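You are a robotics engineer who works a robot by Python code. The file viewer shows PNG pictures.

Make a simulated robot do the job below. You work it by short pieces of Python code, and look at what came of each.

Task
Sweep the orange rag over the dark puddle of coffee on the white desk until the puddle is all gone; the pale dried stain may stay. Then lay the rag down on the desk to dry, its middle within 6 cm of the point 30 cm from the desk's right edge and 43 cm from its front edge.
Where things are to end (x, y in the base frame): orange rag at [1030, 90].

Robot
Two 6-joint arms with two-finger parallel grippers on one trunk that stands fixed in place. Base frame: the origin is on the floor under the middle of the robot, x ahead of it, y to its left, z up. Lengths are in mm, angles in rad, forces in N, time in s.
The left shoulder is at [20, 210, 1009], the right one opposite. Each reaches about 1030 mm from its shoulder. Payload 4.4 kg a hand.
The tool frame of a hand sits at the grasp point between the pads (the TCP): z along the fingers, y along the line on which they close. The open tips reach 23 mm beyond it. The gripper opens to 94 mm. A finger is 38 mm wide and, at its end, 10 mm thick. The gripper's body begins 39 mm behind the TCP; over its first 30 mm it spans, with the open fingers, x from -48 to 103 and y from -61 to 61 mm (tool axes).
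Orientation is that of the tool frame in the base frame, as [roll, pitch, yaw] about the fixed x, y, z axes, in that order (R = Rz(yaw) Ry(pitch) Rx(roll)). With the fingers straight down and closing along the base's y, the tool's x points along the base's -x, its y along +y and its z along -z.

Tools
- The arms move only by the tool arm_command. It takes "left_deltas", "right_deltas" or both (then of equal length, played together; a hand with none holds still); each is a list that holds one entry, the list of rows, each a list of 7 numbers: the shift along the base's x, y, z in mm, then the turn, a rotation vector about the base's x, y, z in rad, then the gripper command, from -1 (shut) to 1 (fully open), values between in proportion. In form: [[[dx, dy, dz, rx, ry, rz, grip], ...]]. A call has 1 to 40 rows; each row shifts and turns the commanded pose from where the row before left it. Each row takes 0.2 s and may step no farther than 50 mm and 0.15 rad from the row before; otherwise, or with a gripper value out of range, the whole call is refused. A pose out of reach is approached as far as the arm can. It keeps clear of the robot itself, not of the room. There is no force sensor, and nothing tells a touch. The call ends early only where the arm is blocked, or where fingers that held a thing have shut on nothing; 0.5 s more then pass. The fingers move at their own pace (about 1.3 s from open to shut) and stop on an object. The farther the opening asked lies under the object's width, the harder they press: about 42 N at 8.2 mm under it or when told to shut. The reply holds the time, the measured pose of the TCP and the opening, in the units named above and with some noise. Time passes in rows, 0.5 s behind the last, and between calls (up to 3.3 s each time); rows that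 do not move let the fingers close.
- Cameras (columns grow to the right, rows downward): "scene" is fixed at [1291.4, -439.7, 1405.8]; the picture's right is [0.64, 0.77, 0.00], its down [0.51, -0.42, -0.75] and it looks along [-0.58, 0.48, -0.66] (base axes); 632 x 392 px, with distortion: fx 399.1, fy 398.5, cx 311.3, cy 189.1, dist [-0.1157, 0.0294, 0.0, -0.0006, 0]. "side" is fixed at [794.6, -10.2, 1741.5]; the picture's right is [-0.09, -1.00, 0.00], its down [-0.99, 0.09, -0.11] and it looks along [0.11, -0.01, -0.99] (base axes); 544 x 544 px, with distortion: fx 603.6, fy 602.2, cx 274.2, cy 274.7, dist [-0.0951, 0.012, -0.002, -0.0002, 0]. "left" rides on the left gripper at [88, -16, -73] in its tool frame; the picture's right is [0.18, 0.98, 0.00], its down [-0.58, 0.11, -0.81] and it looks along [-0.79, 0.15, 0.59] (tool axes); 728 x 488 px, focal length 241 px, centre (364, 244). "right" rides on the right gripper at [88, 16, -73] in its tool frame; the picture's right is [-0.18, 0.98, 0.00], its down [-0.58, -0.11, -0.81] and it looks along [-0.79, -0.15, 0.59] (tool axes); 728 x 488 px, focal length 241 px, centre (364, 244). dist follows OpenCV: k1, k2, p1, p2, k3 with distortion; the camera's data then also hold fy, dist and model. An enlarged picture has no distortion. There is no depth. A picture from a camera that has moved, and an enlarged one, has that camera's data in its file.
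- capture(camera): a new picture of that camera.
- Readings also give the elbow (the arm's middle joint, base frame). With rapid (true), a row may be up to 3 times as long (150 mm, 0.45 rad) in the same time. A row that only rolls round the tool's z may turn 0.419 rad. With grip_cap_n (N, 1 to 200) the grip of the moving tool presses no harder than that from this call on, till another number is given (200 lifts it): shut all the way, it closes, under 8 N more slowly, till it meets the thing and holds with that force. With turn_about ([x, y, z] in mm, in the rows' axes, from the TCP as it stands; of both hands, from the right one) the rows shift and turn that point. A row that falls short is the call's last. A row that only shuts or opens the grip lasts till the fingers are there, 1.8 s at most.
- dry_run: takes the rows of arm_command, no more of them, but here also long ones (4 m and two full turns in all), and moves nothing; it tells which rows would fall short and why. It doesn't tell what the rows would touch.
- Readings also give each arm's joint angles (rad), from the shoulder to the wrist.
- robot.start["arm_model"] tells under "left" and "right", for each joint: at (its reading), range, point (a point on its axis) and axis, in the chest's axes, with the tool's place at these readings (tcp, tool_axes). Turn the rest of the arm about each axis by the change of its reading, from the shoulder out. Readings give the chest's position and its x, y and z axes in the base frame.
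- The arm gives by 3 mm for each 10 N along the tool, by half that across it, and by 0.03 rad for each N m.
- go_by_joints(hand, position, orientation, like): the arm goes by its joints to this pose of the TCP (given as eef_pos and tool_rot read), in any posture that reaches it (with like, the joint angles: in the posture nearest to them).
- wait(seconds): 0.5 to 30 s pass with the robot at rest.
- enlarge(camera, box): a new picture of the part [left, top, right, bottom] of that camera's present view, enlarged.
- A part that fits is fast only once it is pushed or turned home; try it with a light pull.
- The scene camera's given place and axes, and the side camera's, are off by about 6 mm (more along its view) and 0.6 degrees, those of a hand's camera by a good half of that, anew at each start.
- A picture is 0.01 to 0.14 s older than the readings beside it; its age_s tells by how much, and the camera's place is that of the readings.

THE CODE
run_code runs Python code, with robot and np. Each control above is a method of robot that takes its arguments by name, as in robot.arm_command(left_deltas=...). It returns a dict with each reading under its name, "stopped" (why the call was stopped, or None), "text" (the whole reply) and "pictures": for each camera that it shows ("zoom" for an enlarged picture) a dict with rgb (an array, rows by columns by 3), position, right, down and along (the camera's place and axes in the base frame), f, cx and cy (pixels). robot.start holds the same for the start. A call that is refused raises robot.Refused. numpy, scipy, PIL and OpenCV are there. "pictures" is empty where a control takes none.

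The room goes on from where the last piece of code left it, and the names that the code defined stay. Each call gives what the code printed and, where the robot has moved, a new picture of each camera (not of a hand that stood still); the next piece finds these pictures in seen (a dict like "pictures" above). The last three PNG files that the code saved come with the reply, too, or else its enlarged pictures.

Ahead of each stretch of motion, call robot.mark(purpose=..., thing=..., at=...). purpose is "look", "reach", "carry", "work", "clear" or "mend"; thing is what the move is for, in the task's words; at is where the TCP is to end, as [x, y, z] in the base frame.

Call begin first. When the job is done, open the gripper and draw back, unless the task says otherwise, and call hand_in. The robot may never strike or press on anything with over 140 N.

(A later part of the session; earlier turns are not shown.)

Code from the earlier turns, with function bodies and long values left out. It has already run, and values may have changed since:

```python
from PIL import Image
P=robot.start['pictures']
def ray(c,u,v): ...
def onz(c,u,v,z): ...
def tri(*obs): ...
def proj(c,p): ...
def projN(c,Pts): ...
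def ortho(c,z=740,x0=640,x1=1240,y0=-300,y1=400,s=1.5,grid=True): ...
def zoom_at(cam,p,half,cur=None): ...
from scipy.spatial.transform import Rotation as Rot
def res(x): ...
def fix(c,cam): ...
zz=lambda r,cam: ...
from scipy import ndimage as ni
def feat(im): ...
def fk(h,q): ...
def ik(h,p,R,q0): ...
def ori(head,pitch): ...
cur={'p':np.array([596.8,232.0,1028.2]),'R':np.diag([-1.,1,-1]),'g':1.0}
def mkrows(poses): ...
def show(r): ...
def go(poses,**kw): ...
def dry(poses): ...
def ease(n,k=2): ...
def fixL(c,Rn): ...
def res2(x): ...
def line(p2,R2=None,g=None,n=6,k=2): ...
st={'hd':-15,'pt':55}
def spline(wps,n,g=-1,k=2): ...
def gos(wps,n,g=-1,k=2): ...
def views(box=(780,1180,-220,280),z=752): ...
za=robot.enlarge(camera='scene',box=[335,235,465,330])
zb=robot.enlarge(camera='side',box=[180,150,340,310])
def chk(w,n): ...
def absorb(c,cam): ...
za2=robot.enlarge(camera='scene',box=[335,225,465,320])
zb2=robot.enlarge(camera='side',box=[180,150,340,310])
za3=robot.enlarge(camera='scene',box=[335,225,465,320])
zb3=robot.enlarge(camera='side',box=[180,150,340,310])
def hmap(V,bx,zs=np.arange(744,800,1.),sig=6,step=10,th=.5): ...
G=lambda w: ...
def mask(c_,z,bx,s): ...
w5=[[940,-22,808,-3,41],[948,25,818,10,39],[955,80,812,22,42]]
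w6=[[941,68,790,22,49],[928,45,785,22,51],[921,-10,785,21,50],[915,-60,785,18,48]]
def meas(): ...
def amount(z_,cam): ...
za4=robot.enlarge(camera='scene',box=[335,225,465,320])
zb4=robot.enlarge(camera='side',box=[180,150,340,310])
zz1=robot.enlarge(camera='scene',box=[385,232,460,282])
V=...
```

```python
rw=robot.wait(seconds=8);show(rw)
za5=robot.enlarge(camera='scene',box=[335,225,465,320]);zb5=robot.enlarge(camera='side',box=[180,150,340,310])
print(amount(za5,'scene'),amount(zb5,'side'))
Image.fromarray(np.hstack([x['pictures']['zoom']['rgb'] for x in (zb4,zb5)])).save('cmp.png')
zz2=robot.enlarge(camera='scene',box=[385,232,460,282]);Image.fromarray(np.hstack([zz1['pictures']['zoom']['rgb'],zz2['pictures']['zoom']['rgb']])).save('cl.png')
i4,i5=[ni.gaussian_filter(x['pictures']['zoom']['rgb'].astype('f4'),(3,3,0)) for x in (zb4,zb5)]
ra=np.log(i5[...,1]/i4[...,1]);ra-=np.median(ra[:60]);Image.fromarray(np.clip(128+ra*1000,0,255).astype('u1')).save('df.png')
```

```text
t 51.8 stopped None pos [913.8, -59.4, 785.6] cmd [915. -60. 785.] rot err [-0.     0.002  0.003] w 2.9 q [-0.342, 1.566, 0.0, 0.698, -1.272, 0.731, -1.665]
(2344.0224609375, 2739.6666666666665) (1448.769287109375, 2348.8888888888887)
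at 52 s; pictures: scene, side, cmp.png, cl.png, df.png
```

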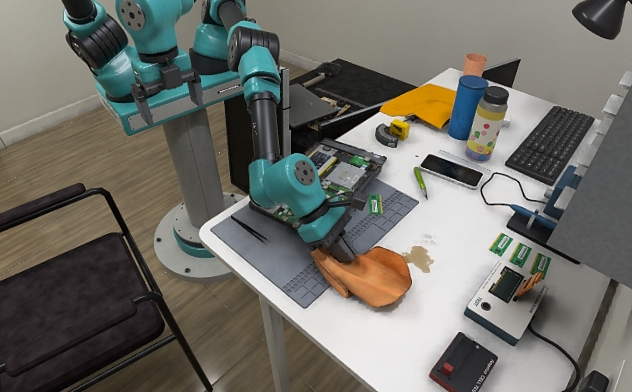

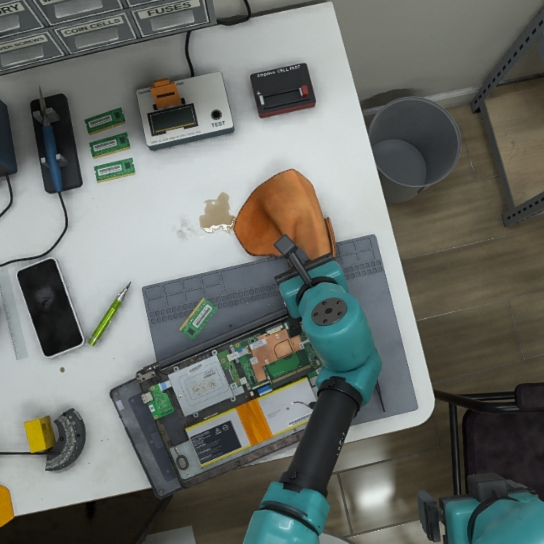

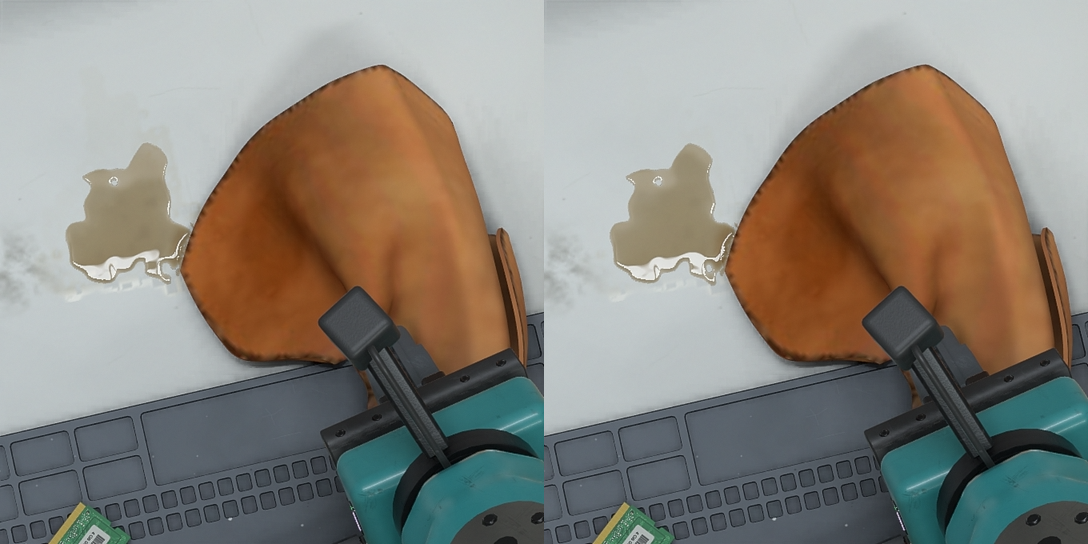

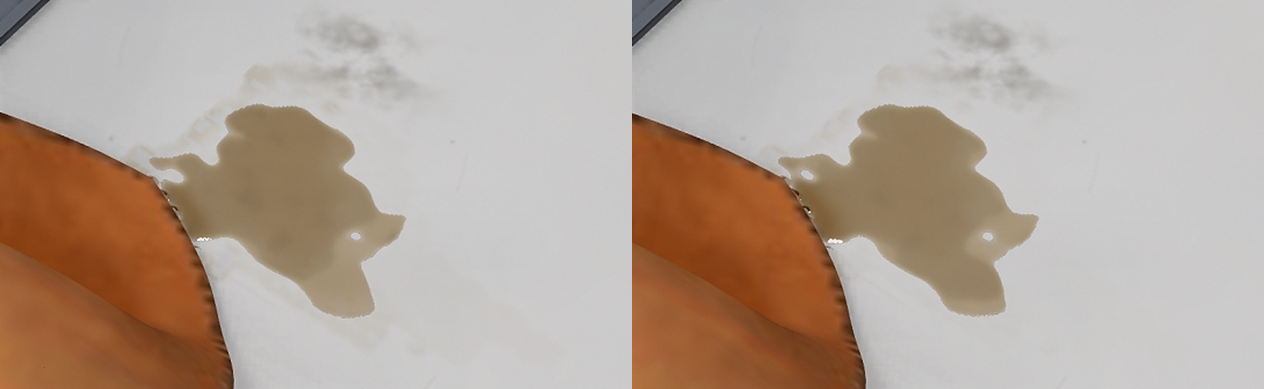

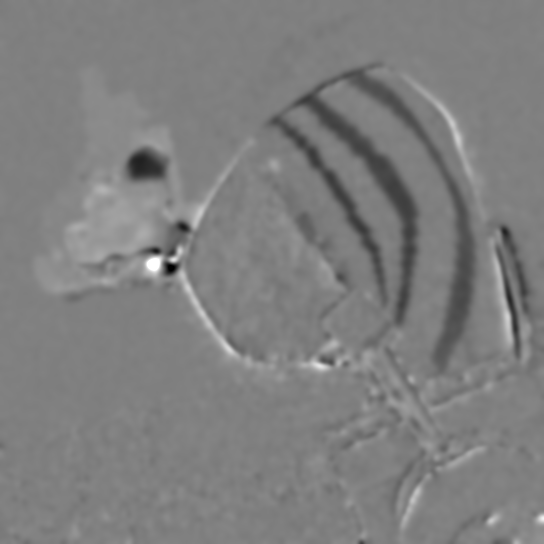

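```python
w7=[[930,-45,810,16,39],[975,10,818,12,26],[995,80,814,13,24],[1003,160,808,15,24]]
if chk(w7,20):
    dry(spline(w7,20))
    robot.mark(purpose='work',thing='dark puddle of coffee',at=w7[-1][:3])
    r=gos(w7,20)
    views((820,1220,-150,350));z3=robot.enlarge(camera='scene',box=[340,160,530,320])['pictures']['zoom'];Image.fromarray(z3['rgb']).save('rz.png')
```

```text
min elbow 0.67 max err 0.0
20 max step 15.404845993038627 0.06793200593891875
every row is in reach
t 56.1 stopped None pos [1002.7, 160.9, 808.1] cmd [1003.  160.  808.] rot err [ 0.003  0.001 -0.004] w 2.9 q [0.002, 1.515, 0.0, 0.679, -2.22, 0.466, -1.103]
at 56 s; pictures: scene, left, side, o.png, rz.png
```

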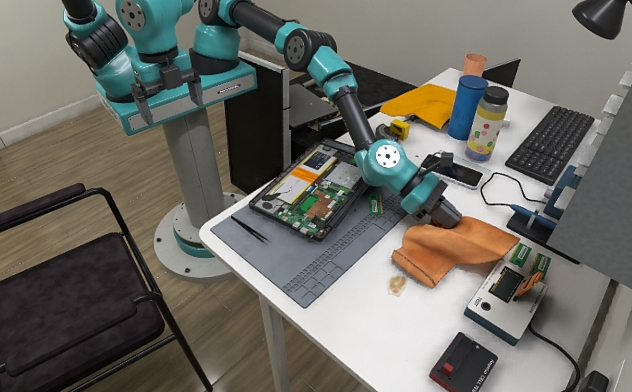

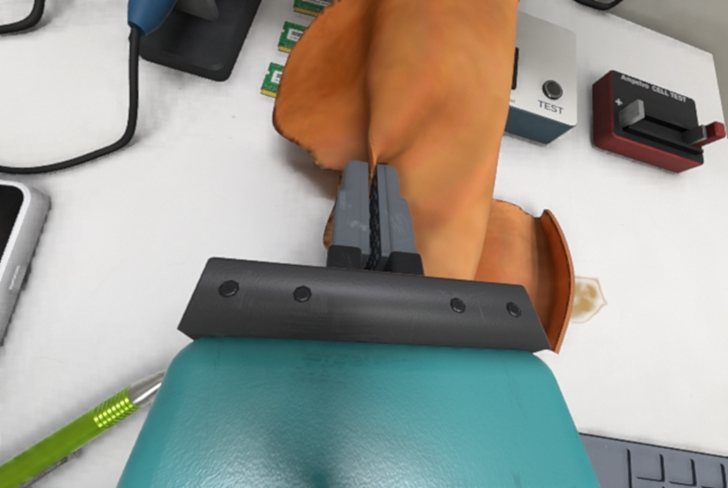

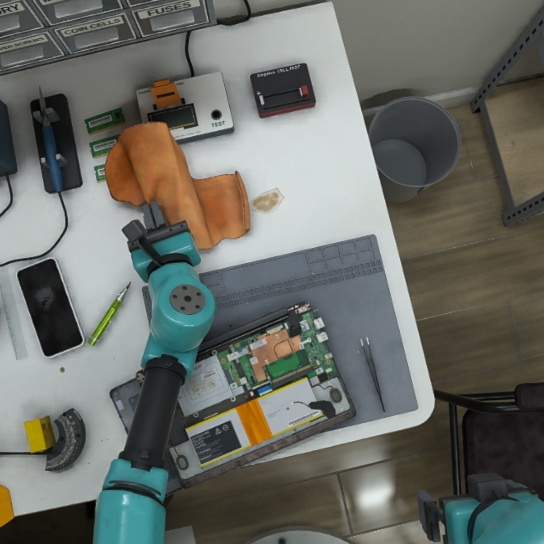

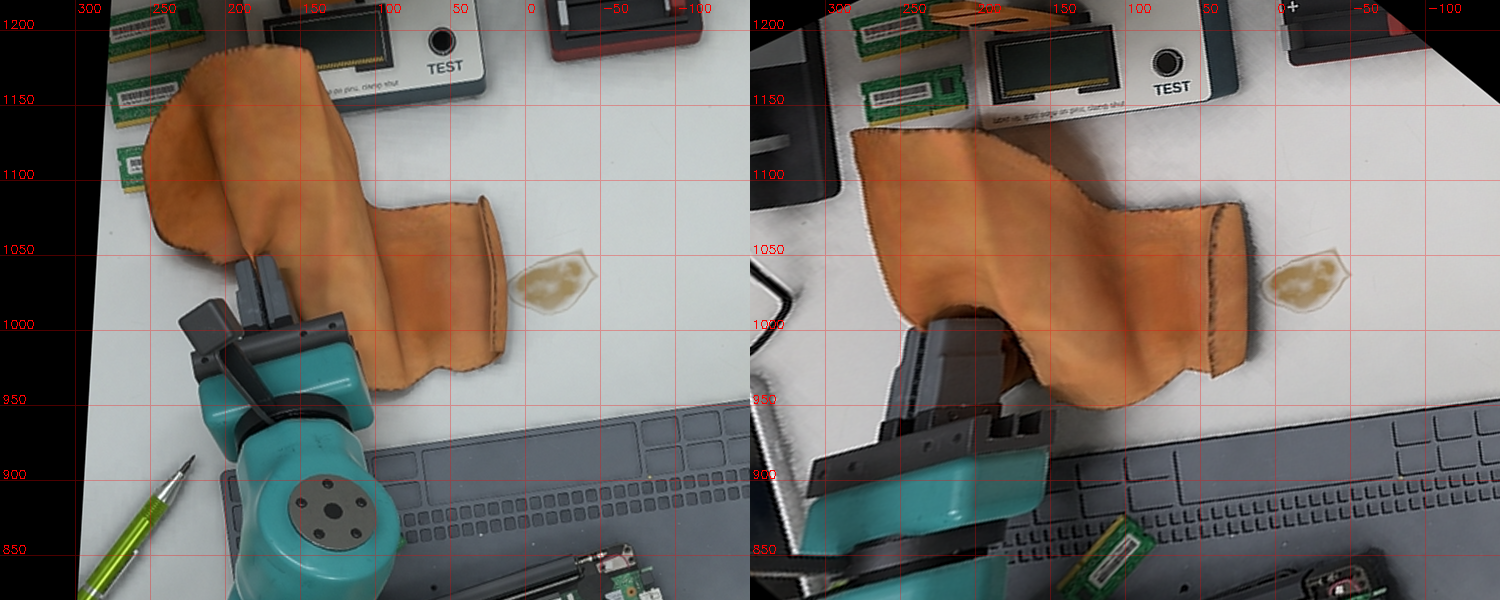

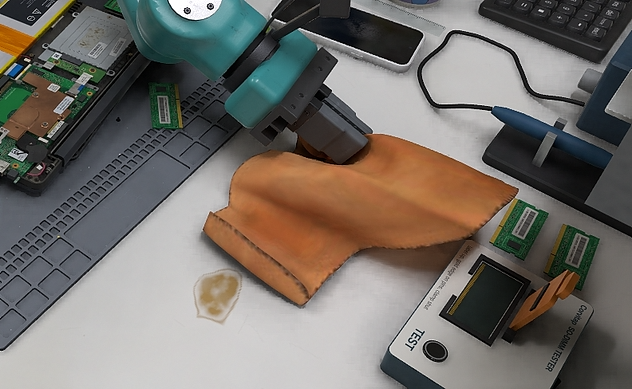

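```python
Rn=Rot.from_euler('xyz',r['left_tool_rot']).as_matrix()
bxs=[95,110,265,280]
t0_=robot.enlarge(camera='side',box=bxs)['pictures']['zoom']
V=[fix(t0_,'side'),fix(robot.enlarge(camera='scene',box=[380,200,525,300])['pictures']['zoom'],'scene'),fixL(robot.capture(camera='left')['pictures']['left'],Rn)]
hmap(V[:2],(950,1110,0,160))
hmap([V[0],V[2]],(1030,1170,170,270),zs=np.arange(744,850,1.),sig=9,th=.4)
rw=robot.wait(seconds=4)
t1_=robot.enlarge(camera='side',box=bxs)['pictures']['zoom']
def dif(p_,q_):
    i4,i5=[ni.gaussian_filter(x['rgb'].astype('f4'),(2,2,0)) for x in (p_,q_)]
    ra=np.log(i5[...,1]/i4[...,1]);ra-=np.median(ra);return np.repeat(np.clip(128+ra*600,0,255).astype('u1')[...,None],3,-1)
Image.fromarray(np.hstack([t0_['rgb'],t1_['rgb'],dif(t0_,t1_)])).save('cmp.png')
Image.fromarray(robot.enlarge(camera='right',box=[520,170,700,300])['pictures']['zoom']['rgb']).save('rz.png')
```

```text
160  150  140  130  120  110  100   90   80   70   60   50   40   30   20   10
1110    .    .    .    .    .    .    .    .    .    .    .    .    .    .    .    .
1100    .    .   18   20   52   52    .    .    .    .    .    .    .    .    .    .
1090    .   10    .   18    .    .    .    .    .    .    .    .    .    .    .    .
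1080    .    .    .    .    .    .    .    .    .    7    9   11    .   20    .    .
1070    .    .    .    .   26   30   28   25    6    7    9   13   22   22    .    .
1060    .   28   31   34   24    .   28   24    5    6   10   14   23   24   24    .
1050    .   26    .    .   22   40   31   23   20    6   11   14   24   25   26    .
1040    .   40   41    .   35   35   31   28   25    5   10   17   25   26   27    .
1030    .   39    .    .    .   34   29   26   24    5    9   12    .   27   29    .
1020    .    .    .    .   15   24   27   24   23    5    8   52    .   29   29    .
1010    .    .    .    .   45   47   24   22   20    6    7   52    .   -2   -1    .
1000    .    .    .    .    .   46   47   20   18    6    6   10   52   -1   29    .
 990    .    .    .    .    .    .   43   21   17    4    5   48   26   29   29    .
 980    .    .    .    .    .    .    .   21   16   12    5    .    .    .    .    .
 970    .    .    .    .    .    .    .   18   14   11   36    .    .    .    .    .
 960    .    .    .    .    .    .    .   16    .    .    .    .    .    .    .    .
      270  260  250  240  230  220  210  200  190  180
1170    .    .    .    .    .    .    .    .    .    .
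1160    .    .    .    .    .    .    .    .    .   62
1150    .    .    .    .    .    .    .    .    .    .
1140    .    .    .    .    .    .    .   64   66   69
1130    .    .    .    .   49   58   63   66   66   69
1120    .    .    .    5   57   58   62   66   71   72
1110    .    .    .   41   51   59   63   71   78   78
1100    .    .    .   37   41   51   66   78   80   81
1090    .    .    .   37   41   43   69   80   82   85
1080    .    .    .   36   41   44   46   81   85   85
1070    .    .    .    .   38   44   46   85   81   81
1060    .    .    .    .    .   42   46    .   81   81
1050    .    .    .    .    .   42   45    .   81   81
1040    .    .    .    .    .    .    .   52   81   82
at 60 s; pictures: scene, side, cmp.png, rz.png
```

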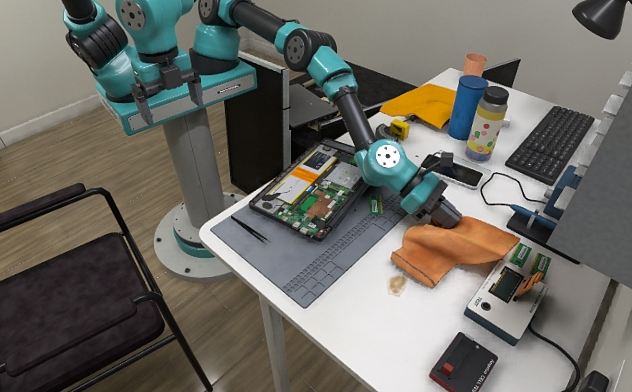

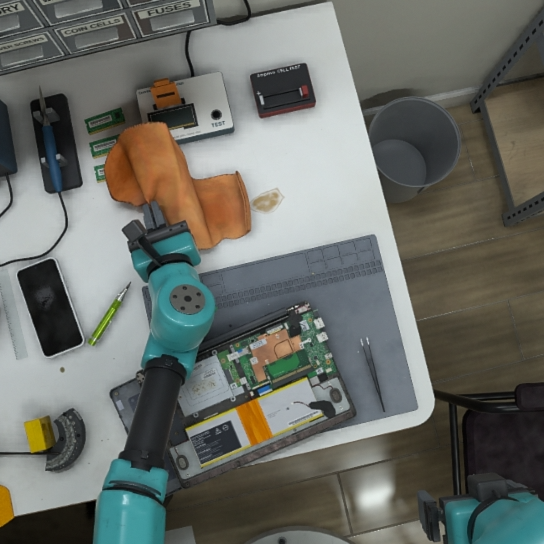

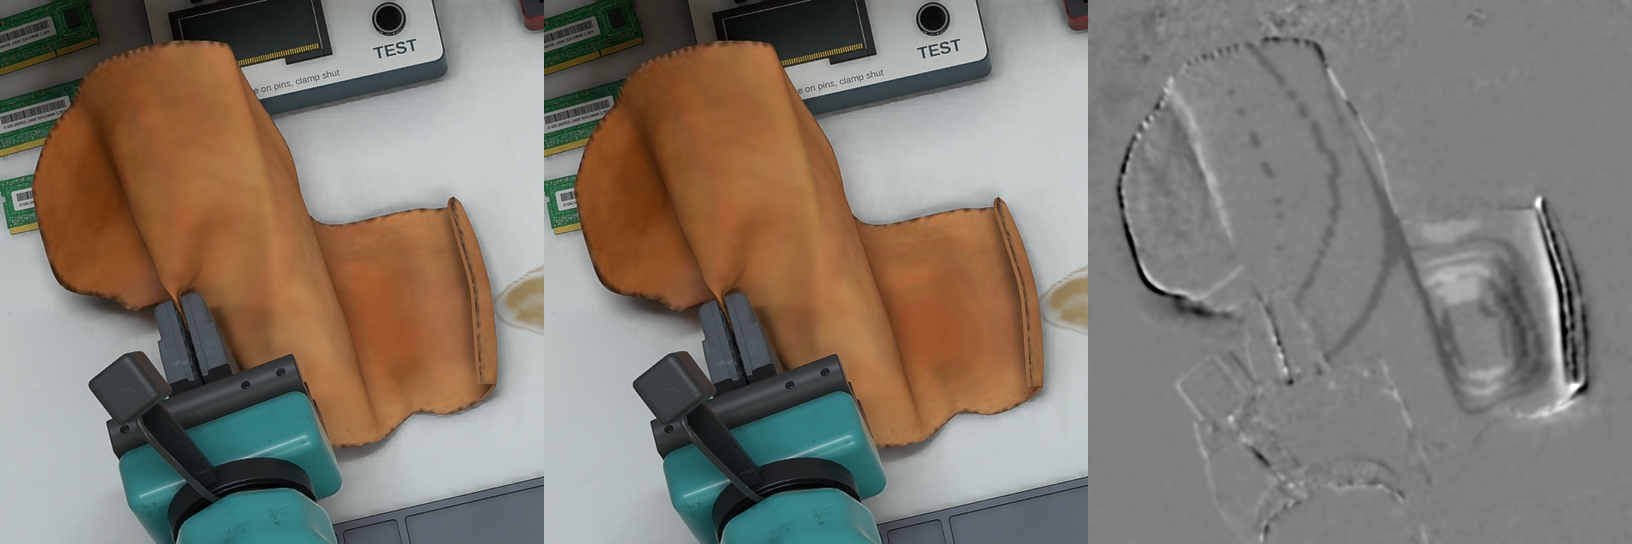

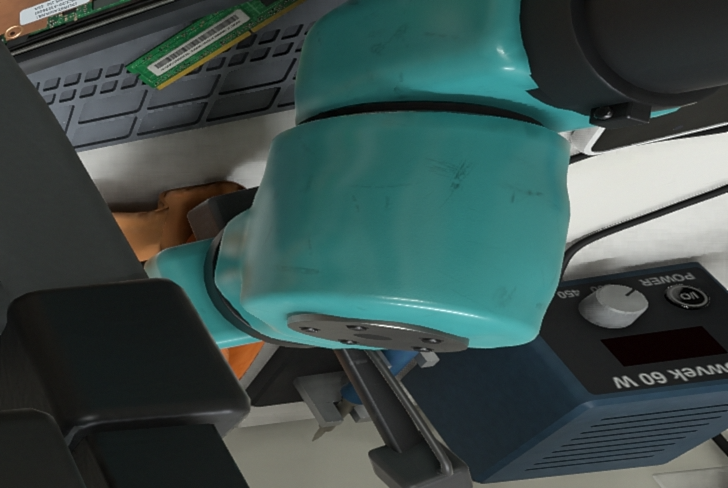

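```python
w8=[[1003,190,806,12,24],[1003,220,807,9,24]]
if chk(w8,12):
    robot.mark(purpose='work',thing='dark puddle of coffee',at=w8[-1][:3])
    r=gos(w8,12)
    views((820,1220,-150,350));z3=robot.enlarge(camera='scene',box=[370,205,490,305])['pictures']['zoom'];Image.fromarray(z3['rgb']).save('rz.png');meas()
```

```text
min elbow 0.68 max err 0.0
t 63.3 stopped None pos [1002.2, 221.4, 807.5] cmd [1003.  220.  807.] rot err [0.003 0.    0.002] w 2.9 q [0.106, 1.452, 0.0, 0.719, -2.519, 0.314, -0.904]
scene sum 21544.887 centre 1.6645087
side sum 22961.979 centre 1.681724
at 63 s; pictures: scene, left, side, o.png, rz.png, ab.png
```

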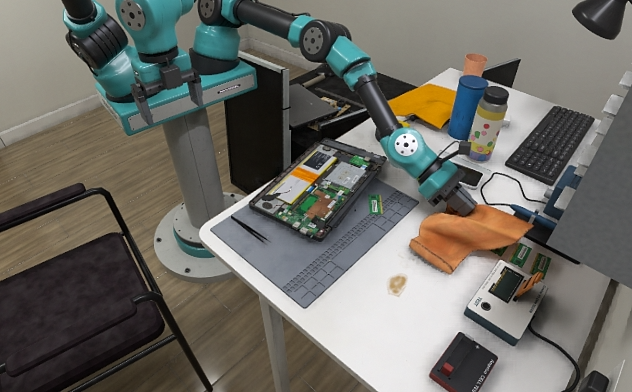

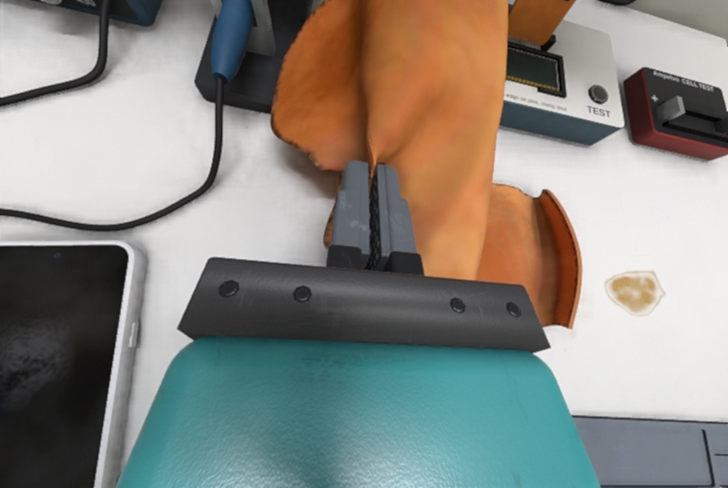

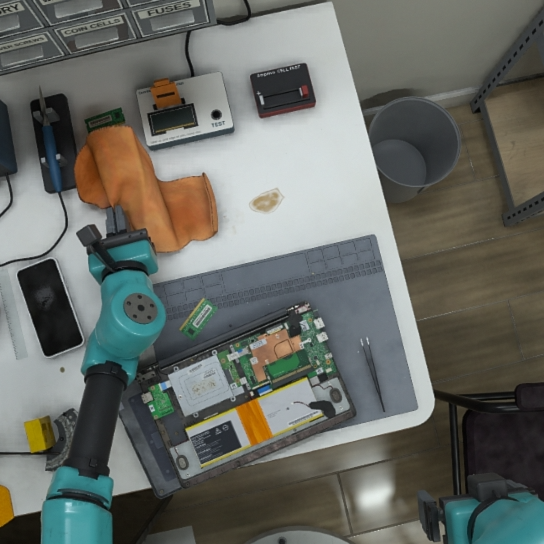

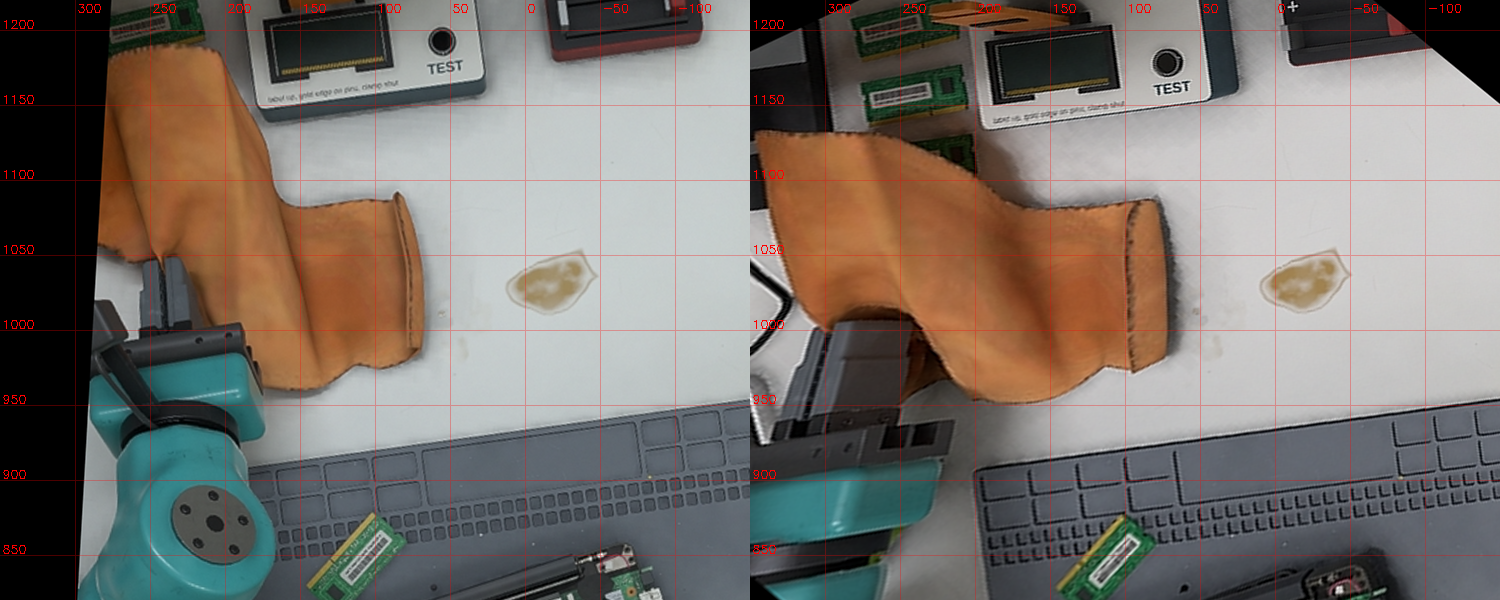

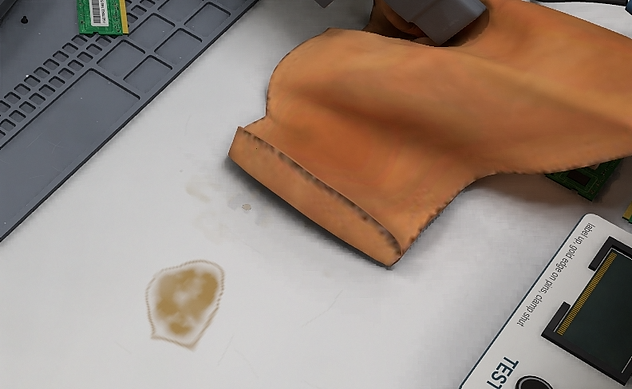

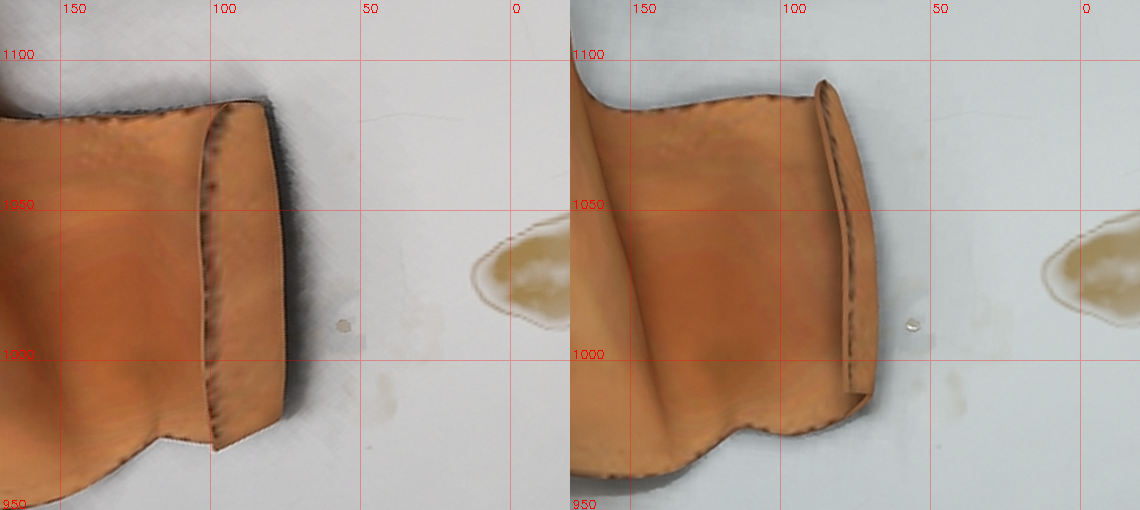

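```python
w9=[[1003,160,806,10,24],[996,80,805,10,24],[981,10,806,8,24],[972,-22,808,6,24]]
if chk(w9,24):
    robot.mark(purpose='work',thing='dark puddle of coffee',at=w9[-1][:3])
    r=gos(w9,24)
    views((820,1220,-180,320));z3=robot.enlarge(camera='scene',box=[320,190,500,330])['pictures']['zoom'];Image.fromarray(z3['rgb']).save('rz.png');meas()
```

```text
min elbow 0.67 max err 0.0
t 68.7 stopped None pos [973.1, -22.4, 807.2] cmd [972. -22. 808.] rot err [ 0.002 -0.002  0.003] w 2.9 q [-0.183, 1.569, 0.0, 0.709, -2.201, 0.511, -1.087]
scene sum 7172.711 centre 0.16347313
side sum 1967.2277 centre 0.16260165
at 69 s; pictures: scene, left, side, o.png, rz.png, ab.png
```

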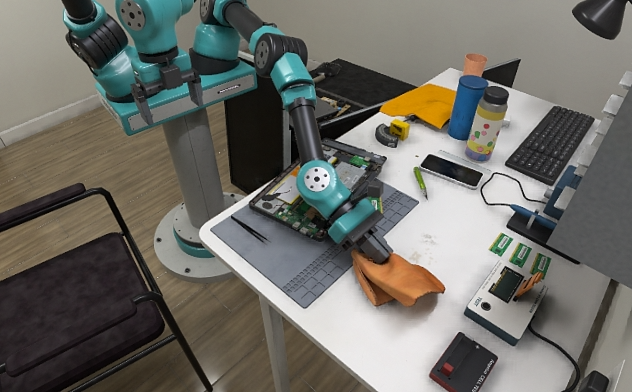

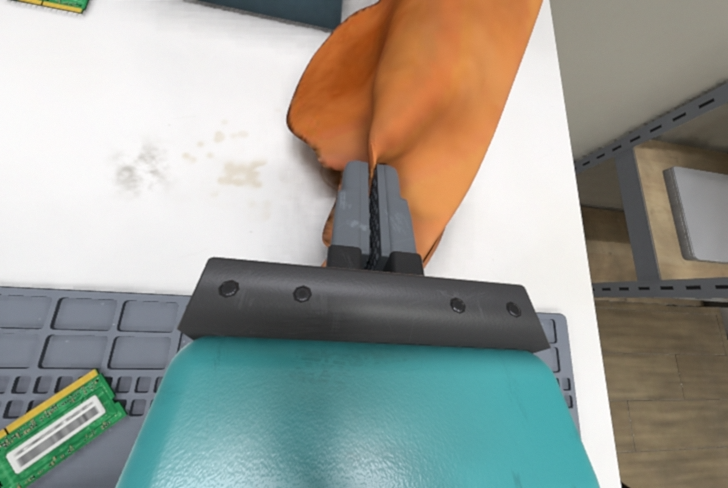

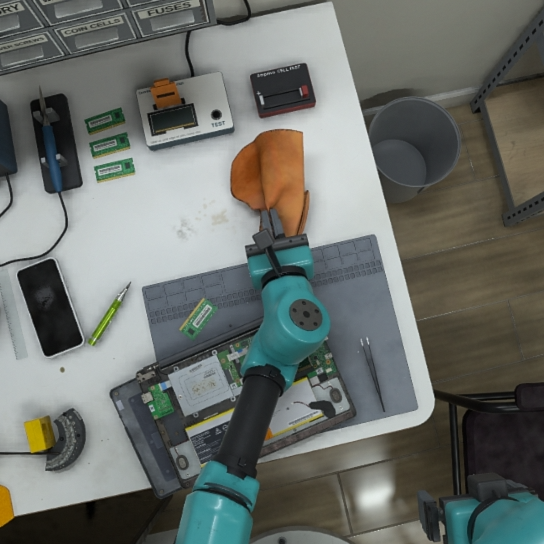

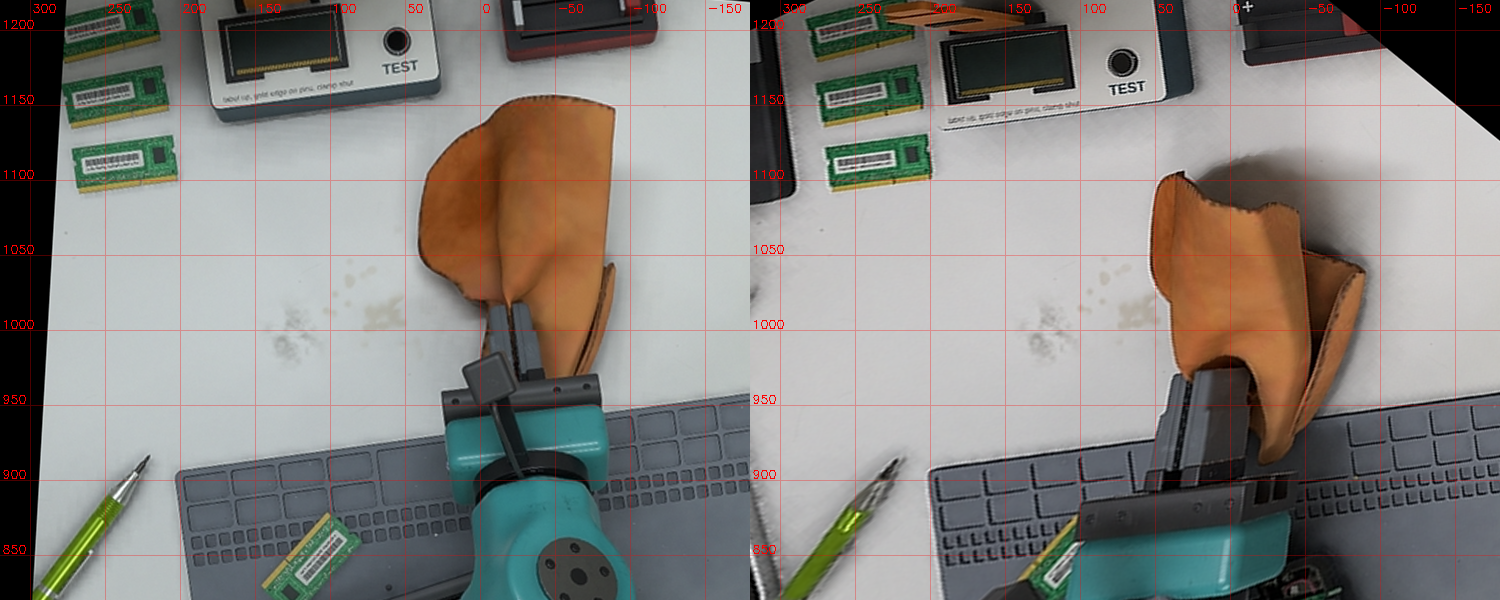

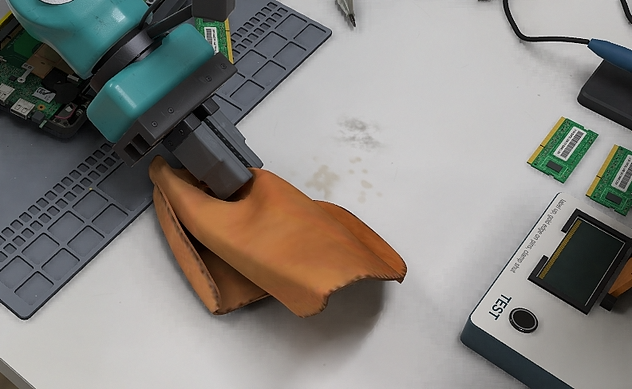

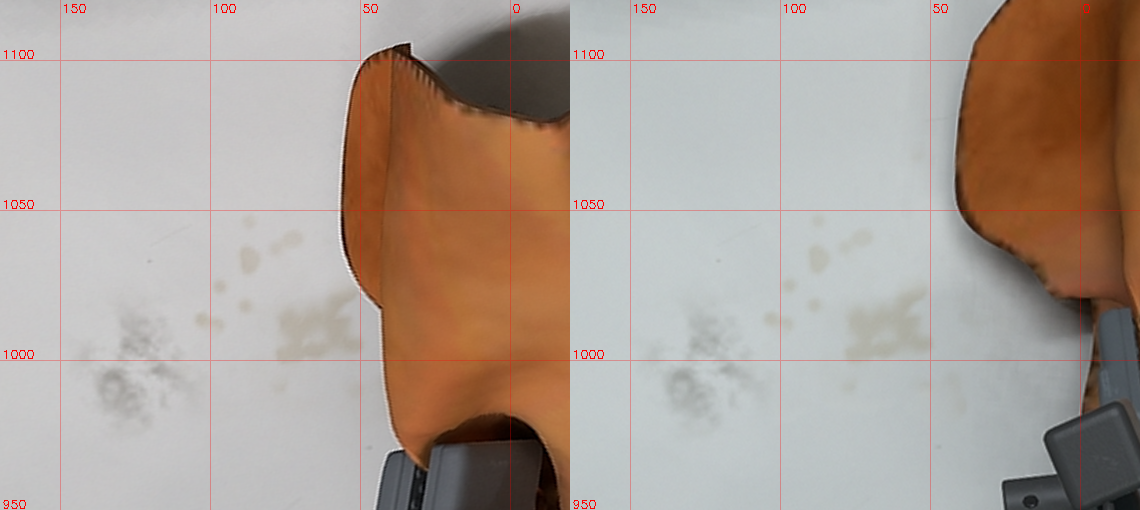

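```python
rw=robot.wait(seconds=20);show(rw)
meas()
z3=robot.enlarge(camera='left',box=[60,70,360,270])['pictures']['zoom'];Image.fromarray(z3['rgb']).save('rz.png')
y_=robot.enlarge(camera='side',box=[80,130,280,330])['pictures']['zoom'];Image.fromarray(y_['rgb']).save('sz.png')
```

```text
t 88.8 stopped None pos [973.1, -22.2, 807.3] cmd [972. -22. 808.] rot err [ 0.002 -0.002  0.003] w 2.9 q [-0.183, 1.569, 0.0, 0.709, -2.201, 0.511, -1.087]
scene sum 6889.862 centre 0.029300418
side sum 1787.1965 centre 0.026979905
at 89 s; pictures: scene, side, ab.png, rz.png, sz.png
```

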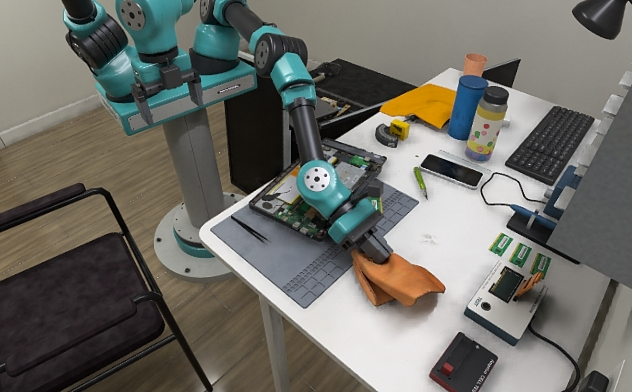

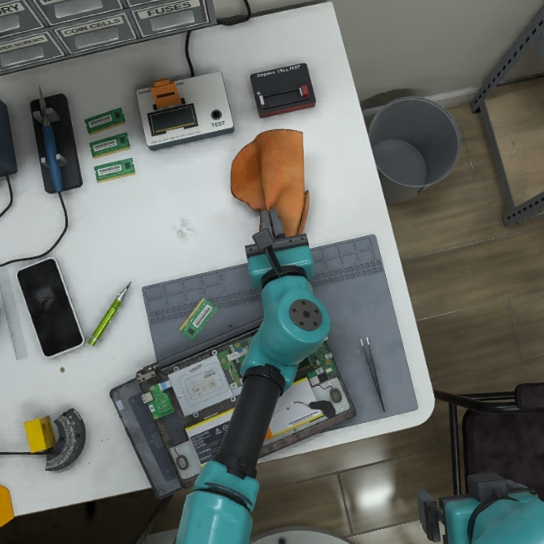

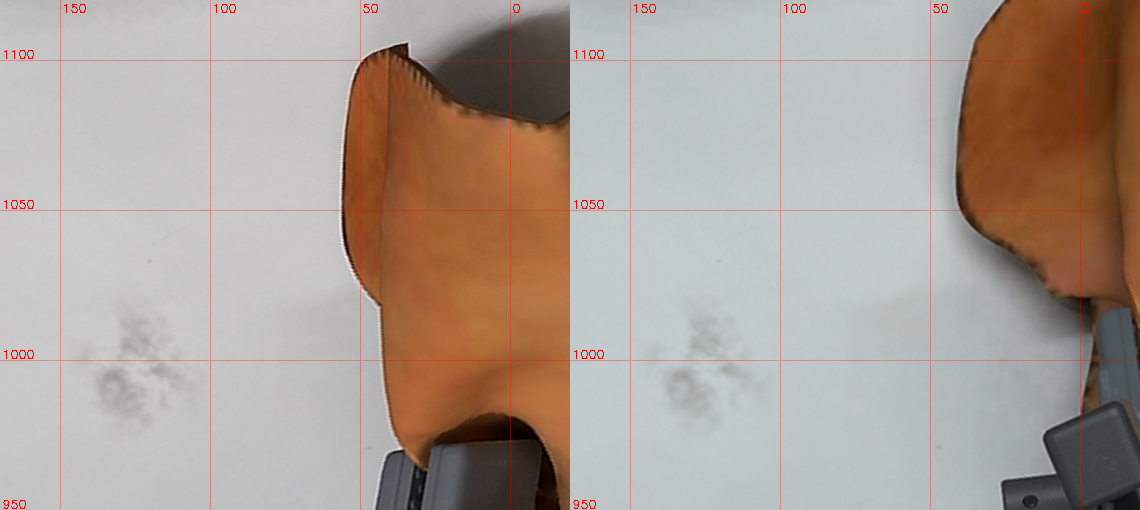

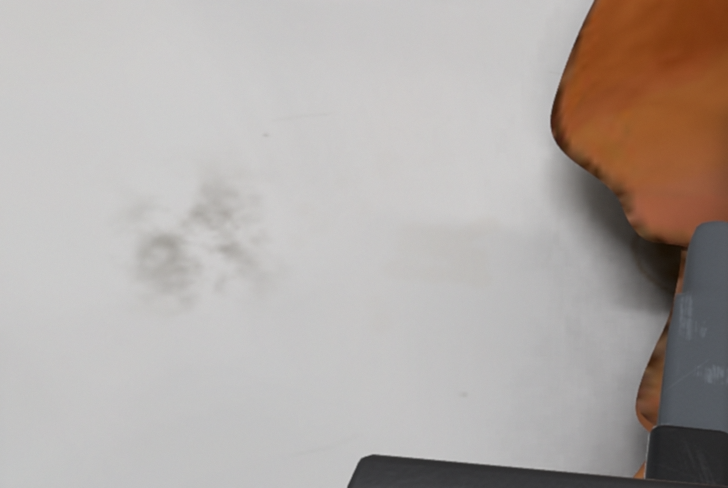

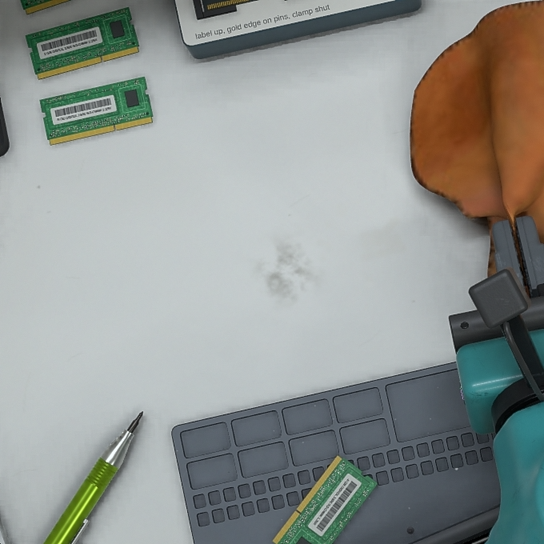

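```python
w10=[[982,40,808,12,26],[983,88,803,17,30],[979,108,788,18,34]]
if chk(w10,13):
    robot.mark(purpose='carry',thing='orange rag',at=w10[-1][:3])
    r=gos(w10,13)
    views((820,1220,-180,320));z3=robot.enlarge(camera='scene',box=[330,175,510,315])['pictures']['zoom'];Image.fromarray(z3['rgb']).save('rz.png')
```

```text
min elbow 0.71 max err 0.0
t 91.8 stopped None pos [978.9, 109.2, 787.8] cmd [979. 108. 788.] rot err [ 0.005 -0.002 -0.003] w 2.9 q [-0.093, 1.513, 0.0, 0.749, -1.843, 0.55, -1.344]
at 92 s; pictures: scene, left, side, o.png, rz.png
```

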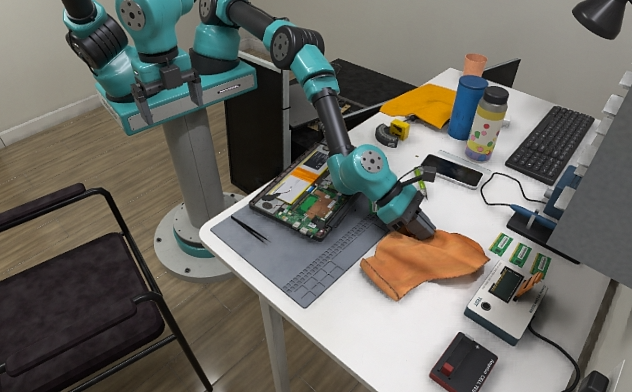

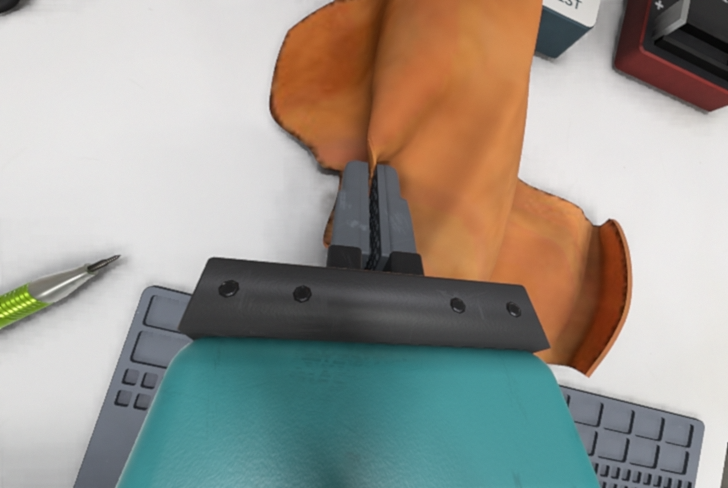

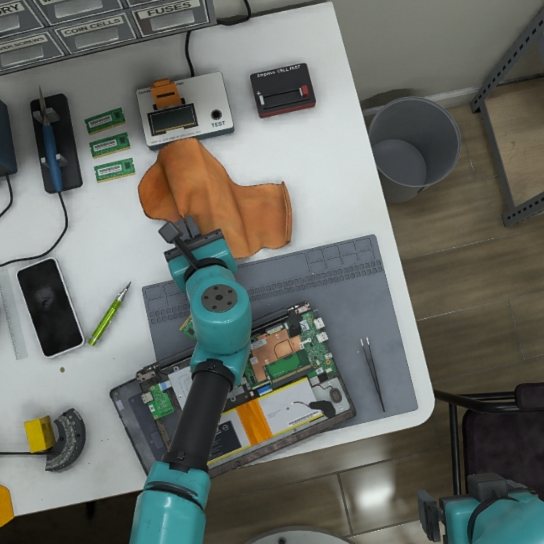

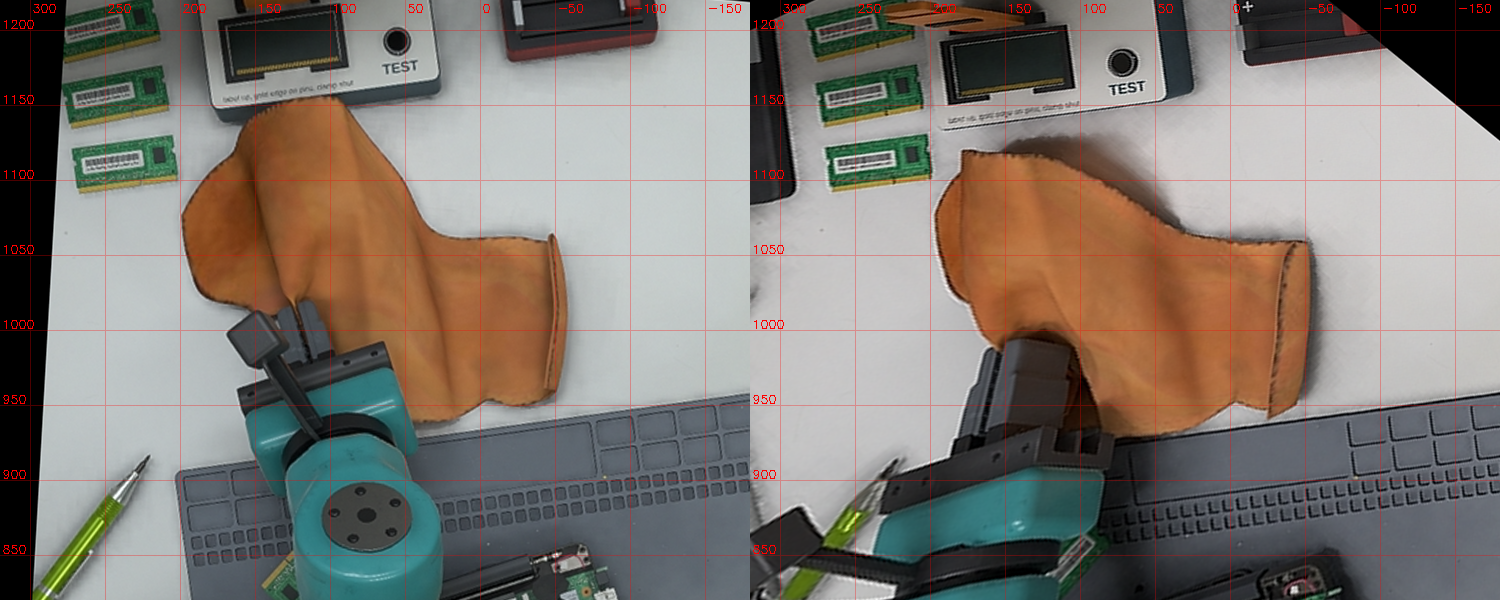

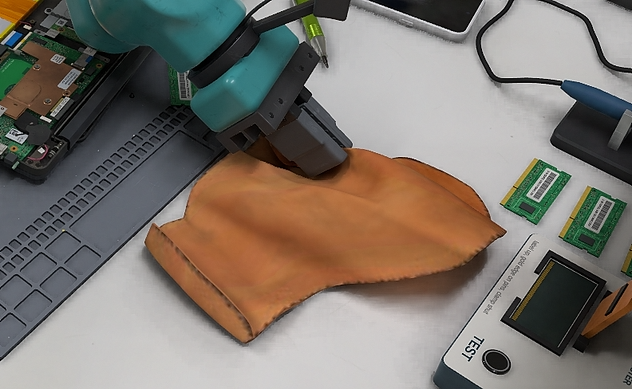

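```python
G=lambda w:float(np.clip(w/94*2-1,-1,1))
w11=[[966,105,820,17,35],[920,104,875,10,40],[850,115,925,2,46]]
if chk(w11,9):
    robot.mark(purpose='clear',thing='orange rag',at=w11[-1][:3])
    ps=spline(w11,9,G(45));ps=[(p,R,G(45) if i_<2 else 1.) for i_,(p,R,_) in enumerate(ps)]
    r=go([(cur['p'],cur['R'],G(45))]+ps);st.update(hd=2,pt=46)
    s1,s2=views((820,1220,-180,320));z3=robot.enlarge(camera='scene',box=[330,175,510,315])['pictures']['zoom'];Image.fromarray(z3['rgb']).save('rz.png')
```

```text
min elbow 0.79 max err 0.0
t 94.9 stopped None pos [848.4, 115.7, 924.2] cmd [850. 115. 925.] rot err [-0.001 -0.004 -0.002] w 93.9 q [-0.115, 0.953, 0.0, 1.545, -1.932, 0.38, -1.326]
at 95 s; pictures: scene, left, side, o.png, rz.png
```

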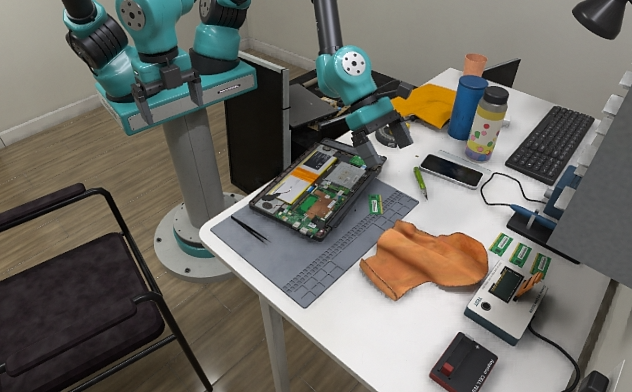

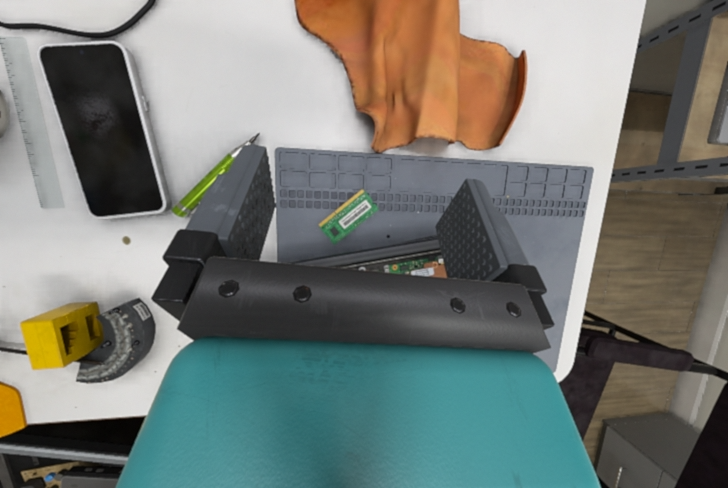

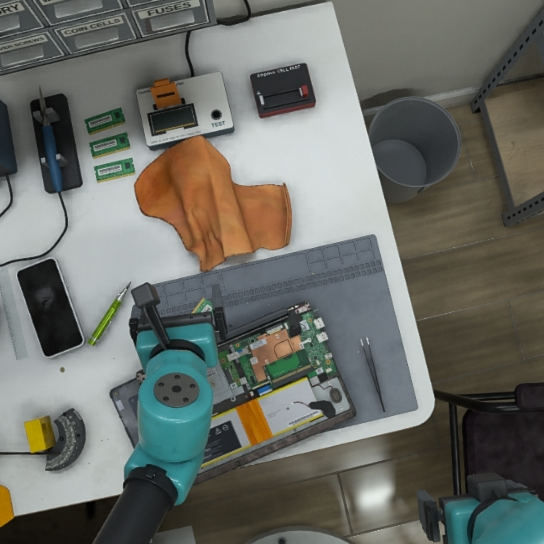

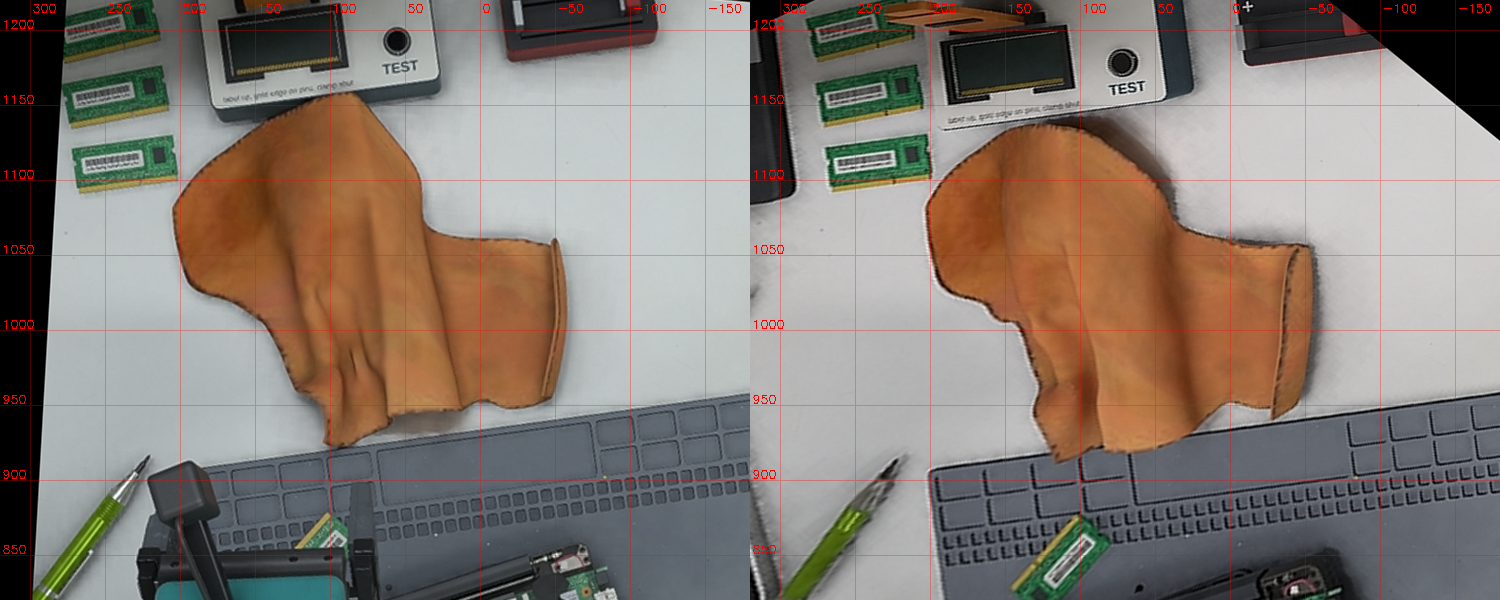

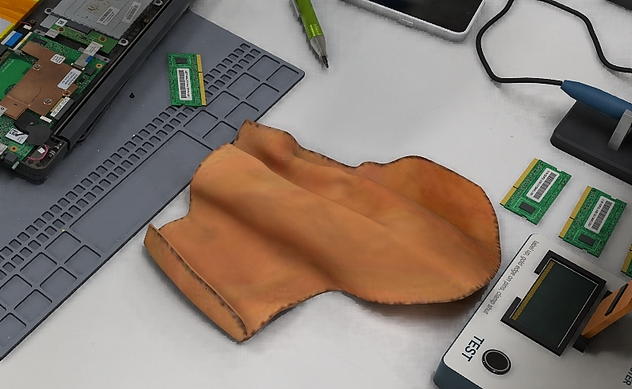

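```python
bx=(880,1200,-100,240)
for c_ in (s1,s2):
    im=ortho(c_,765,*bx,1,False).astype('f4');m=(im[...,0]>1.25*im[...,1])&(im[...,0]>1.6*im[...,2])
    lab,n_=ni.label(ni.binary_opening(m,iterations=2));m=lab==np.argmax(np.bincount(lab.ravel())[1:])+1
    I,J=np.nonzero(m);X=bx[1]-I;Y=bx[3]-J
    print('middle',X.mean().round(),Y.mean().round(),'off',np.hypot(X.mean()-1030,Y.mean()-90).round(),'box',X.min(),X.max(),Y.min(),Y.max())
for cam in('side','scene'):
    n_=robot.capture(camera=cam)['pictures'][cam]['rgb'];o_=P[cam]['rgb']
    Image.fromarray(np.hstack([o_,n_,np.clip(np.abs(n_.astype(int)-o_)*3,0,255).astype('u1')])).save(cam+'_end.png')
```

```text
middle 1034.0 74.0 off 17.0 box 920 1154 -56 202
middle 1032.0 65.0 off 25.0 box 920 1143 -63 190
at 95 s; pictures: side_end.png, scene_end.png
```

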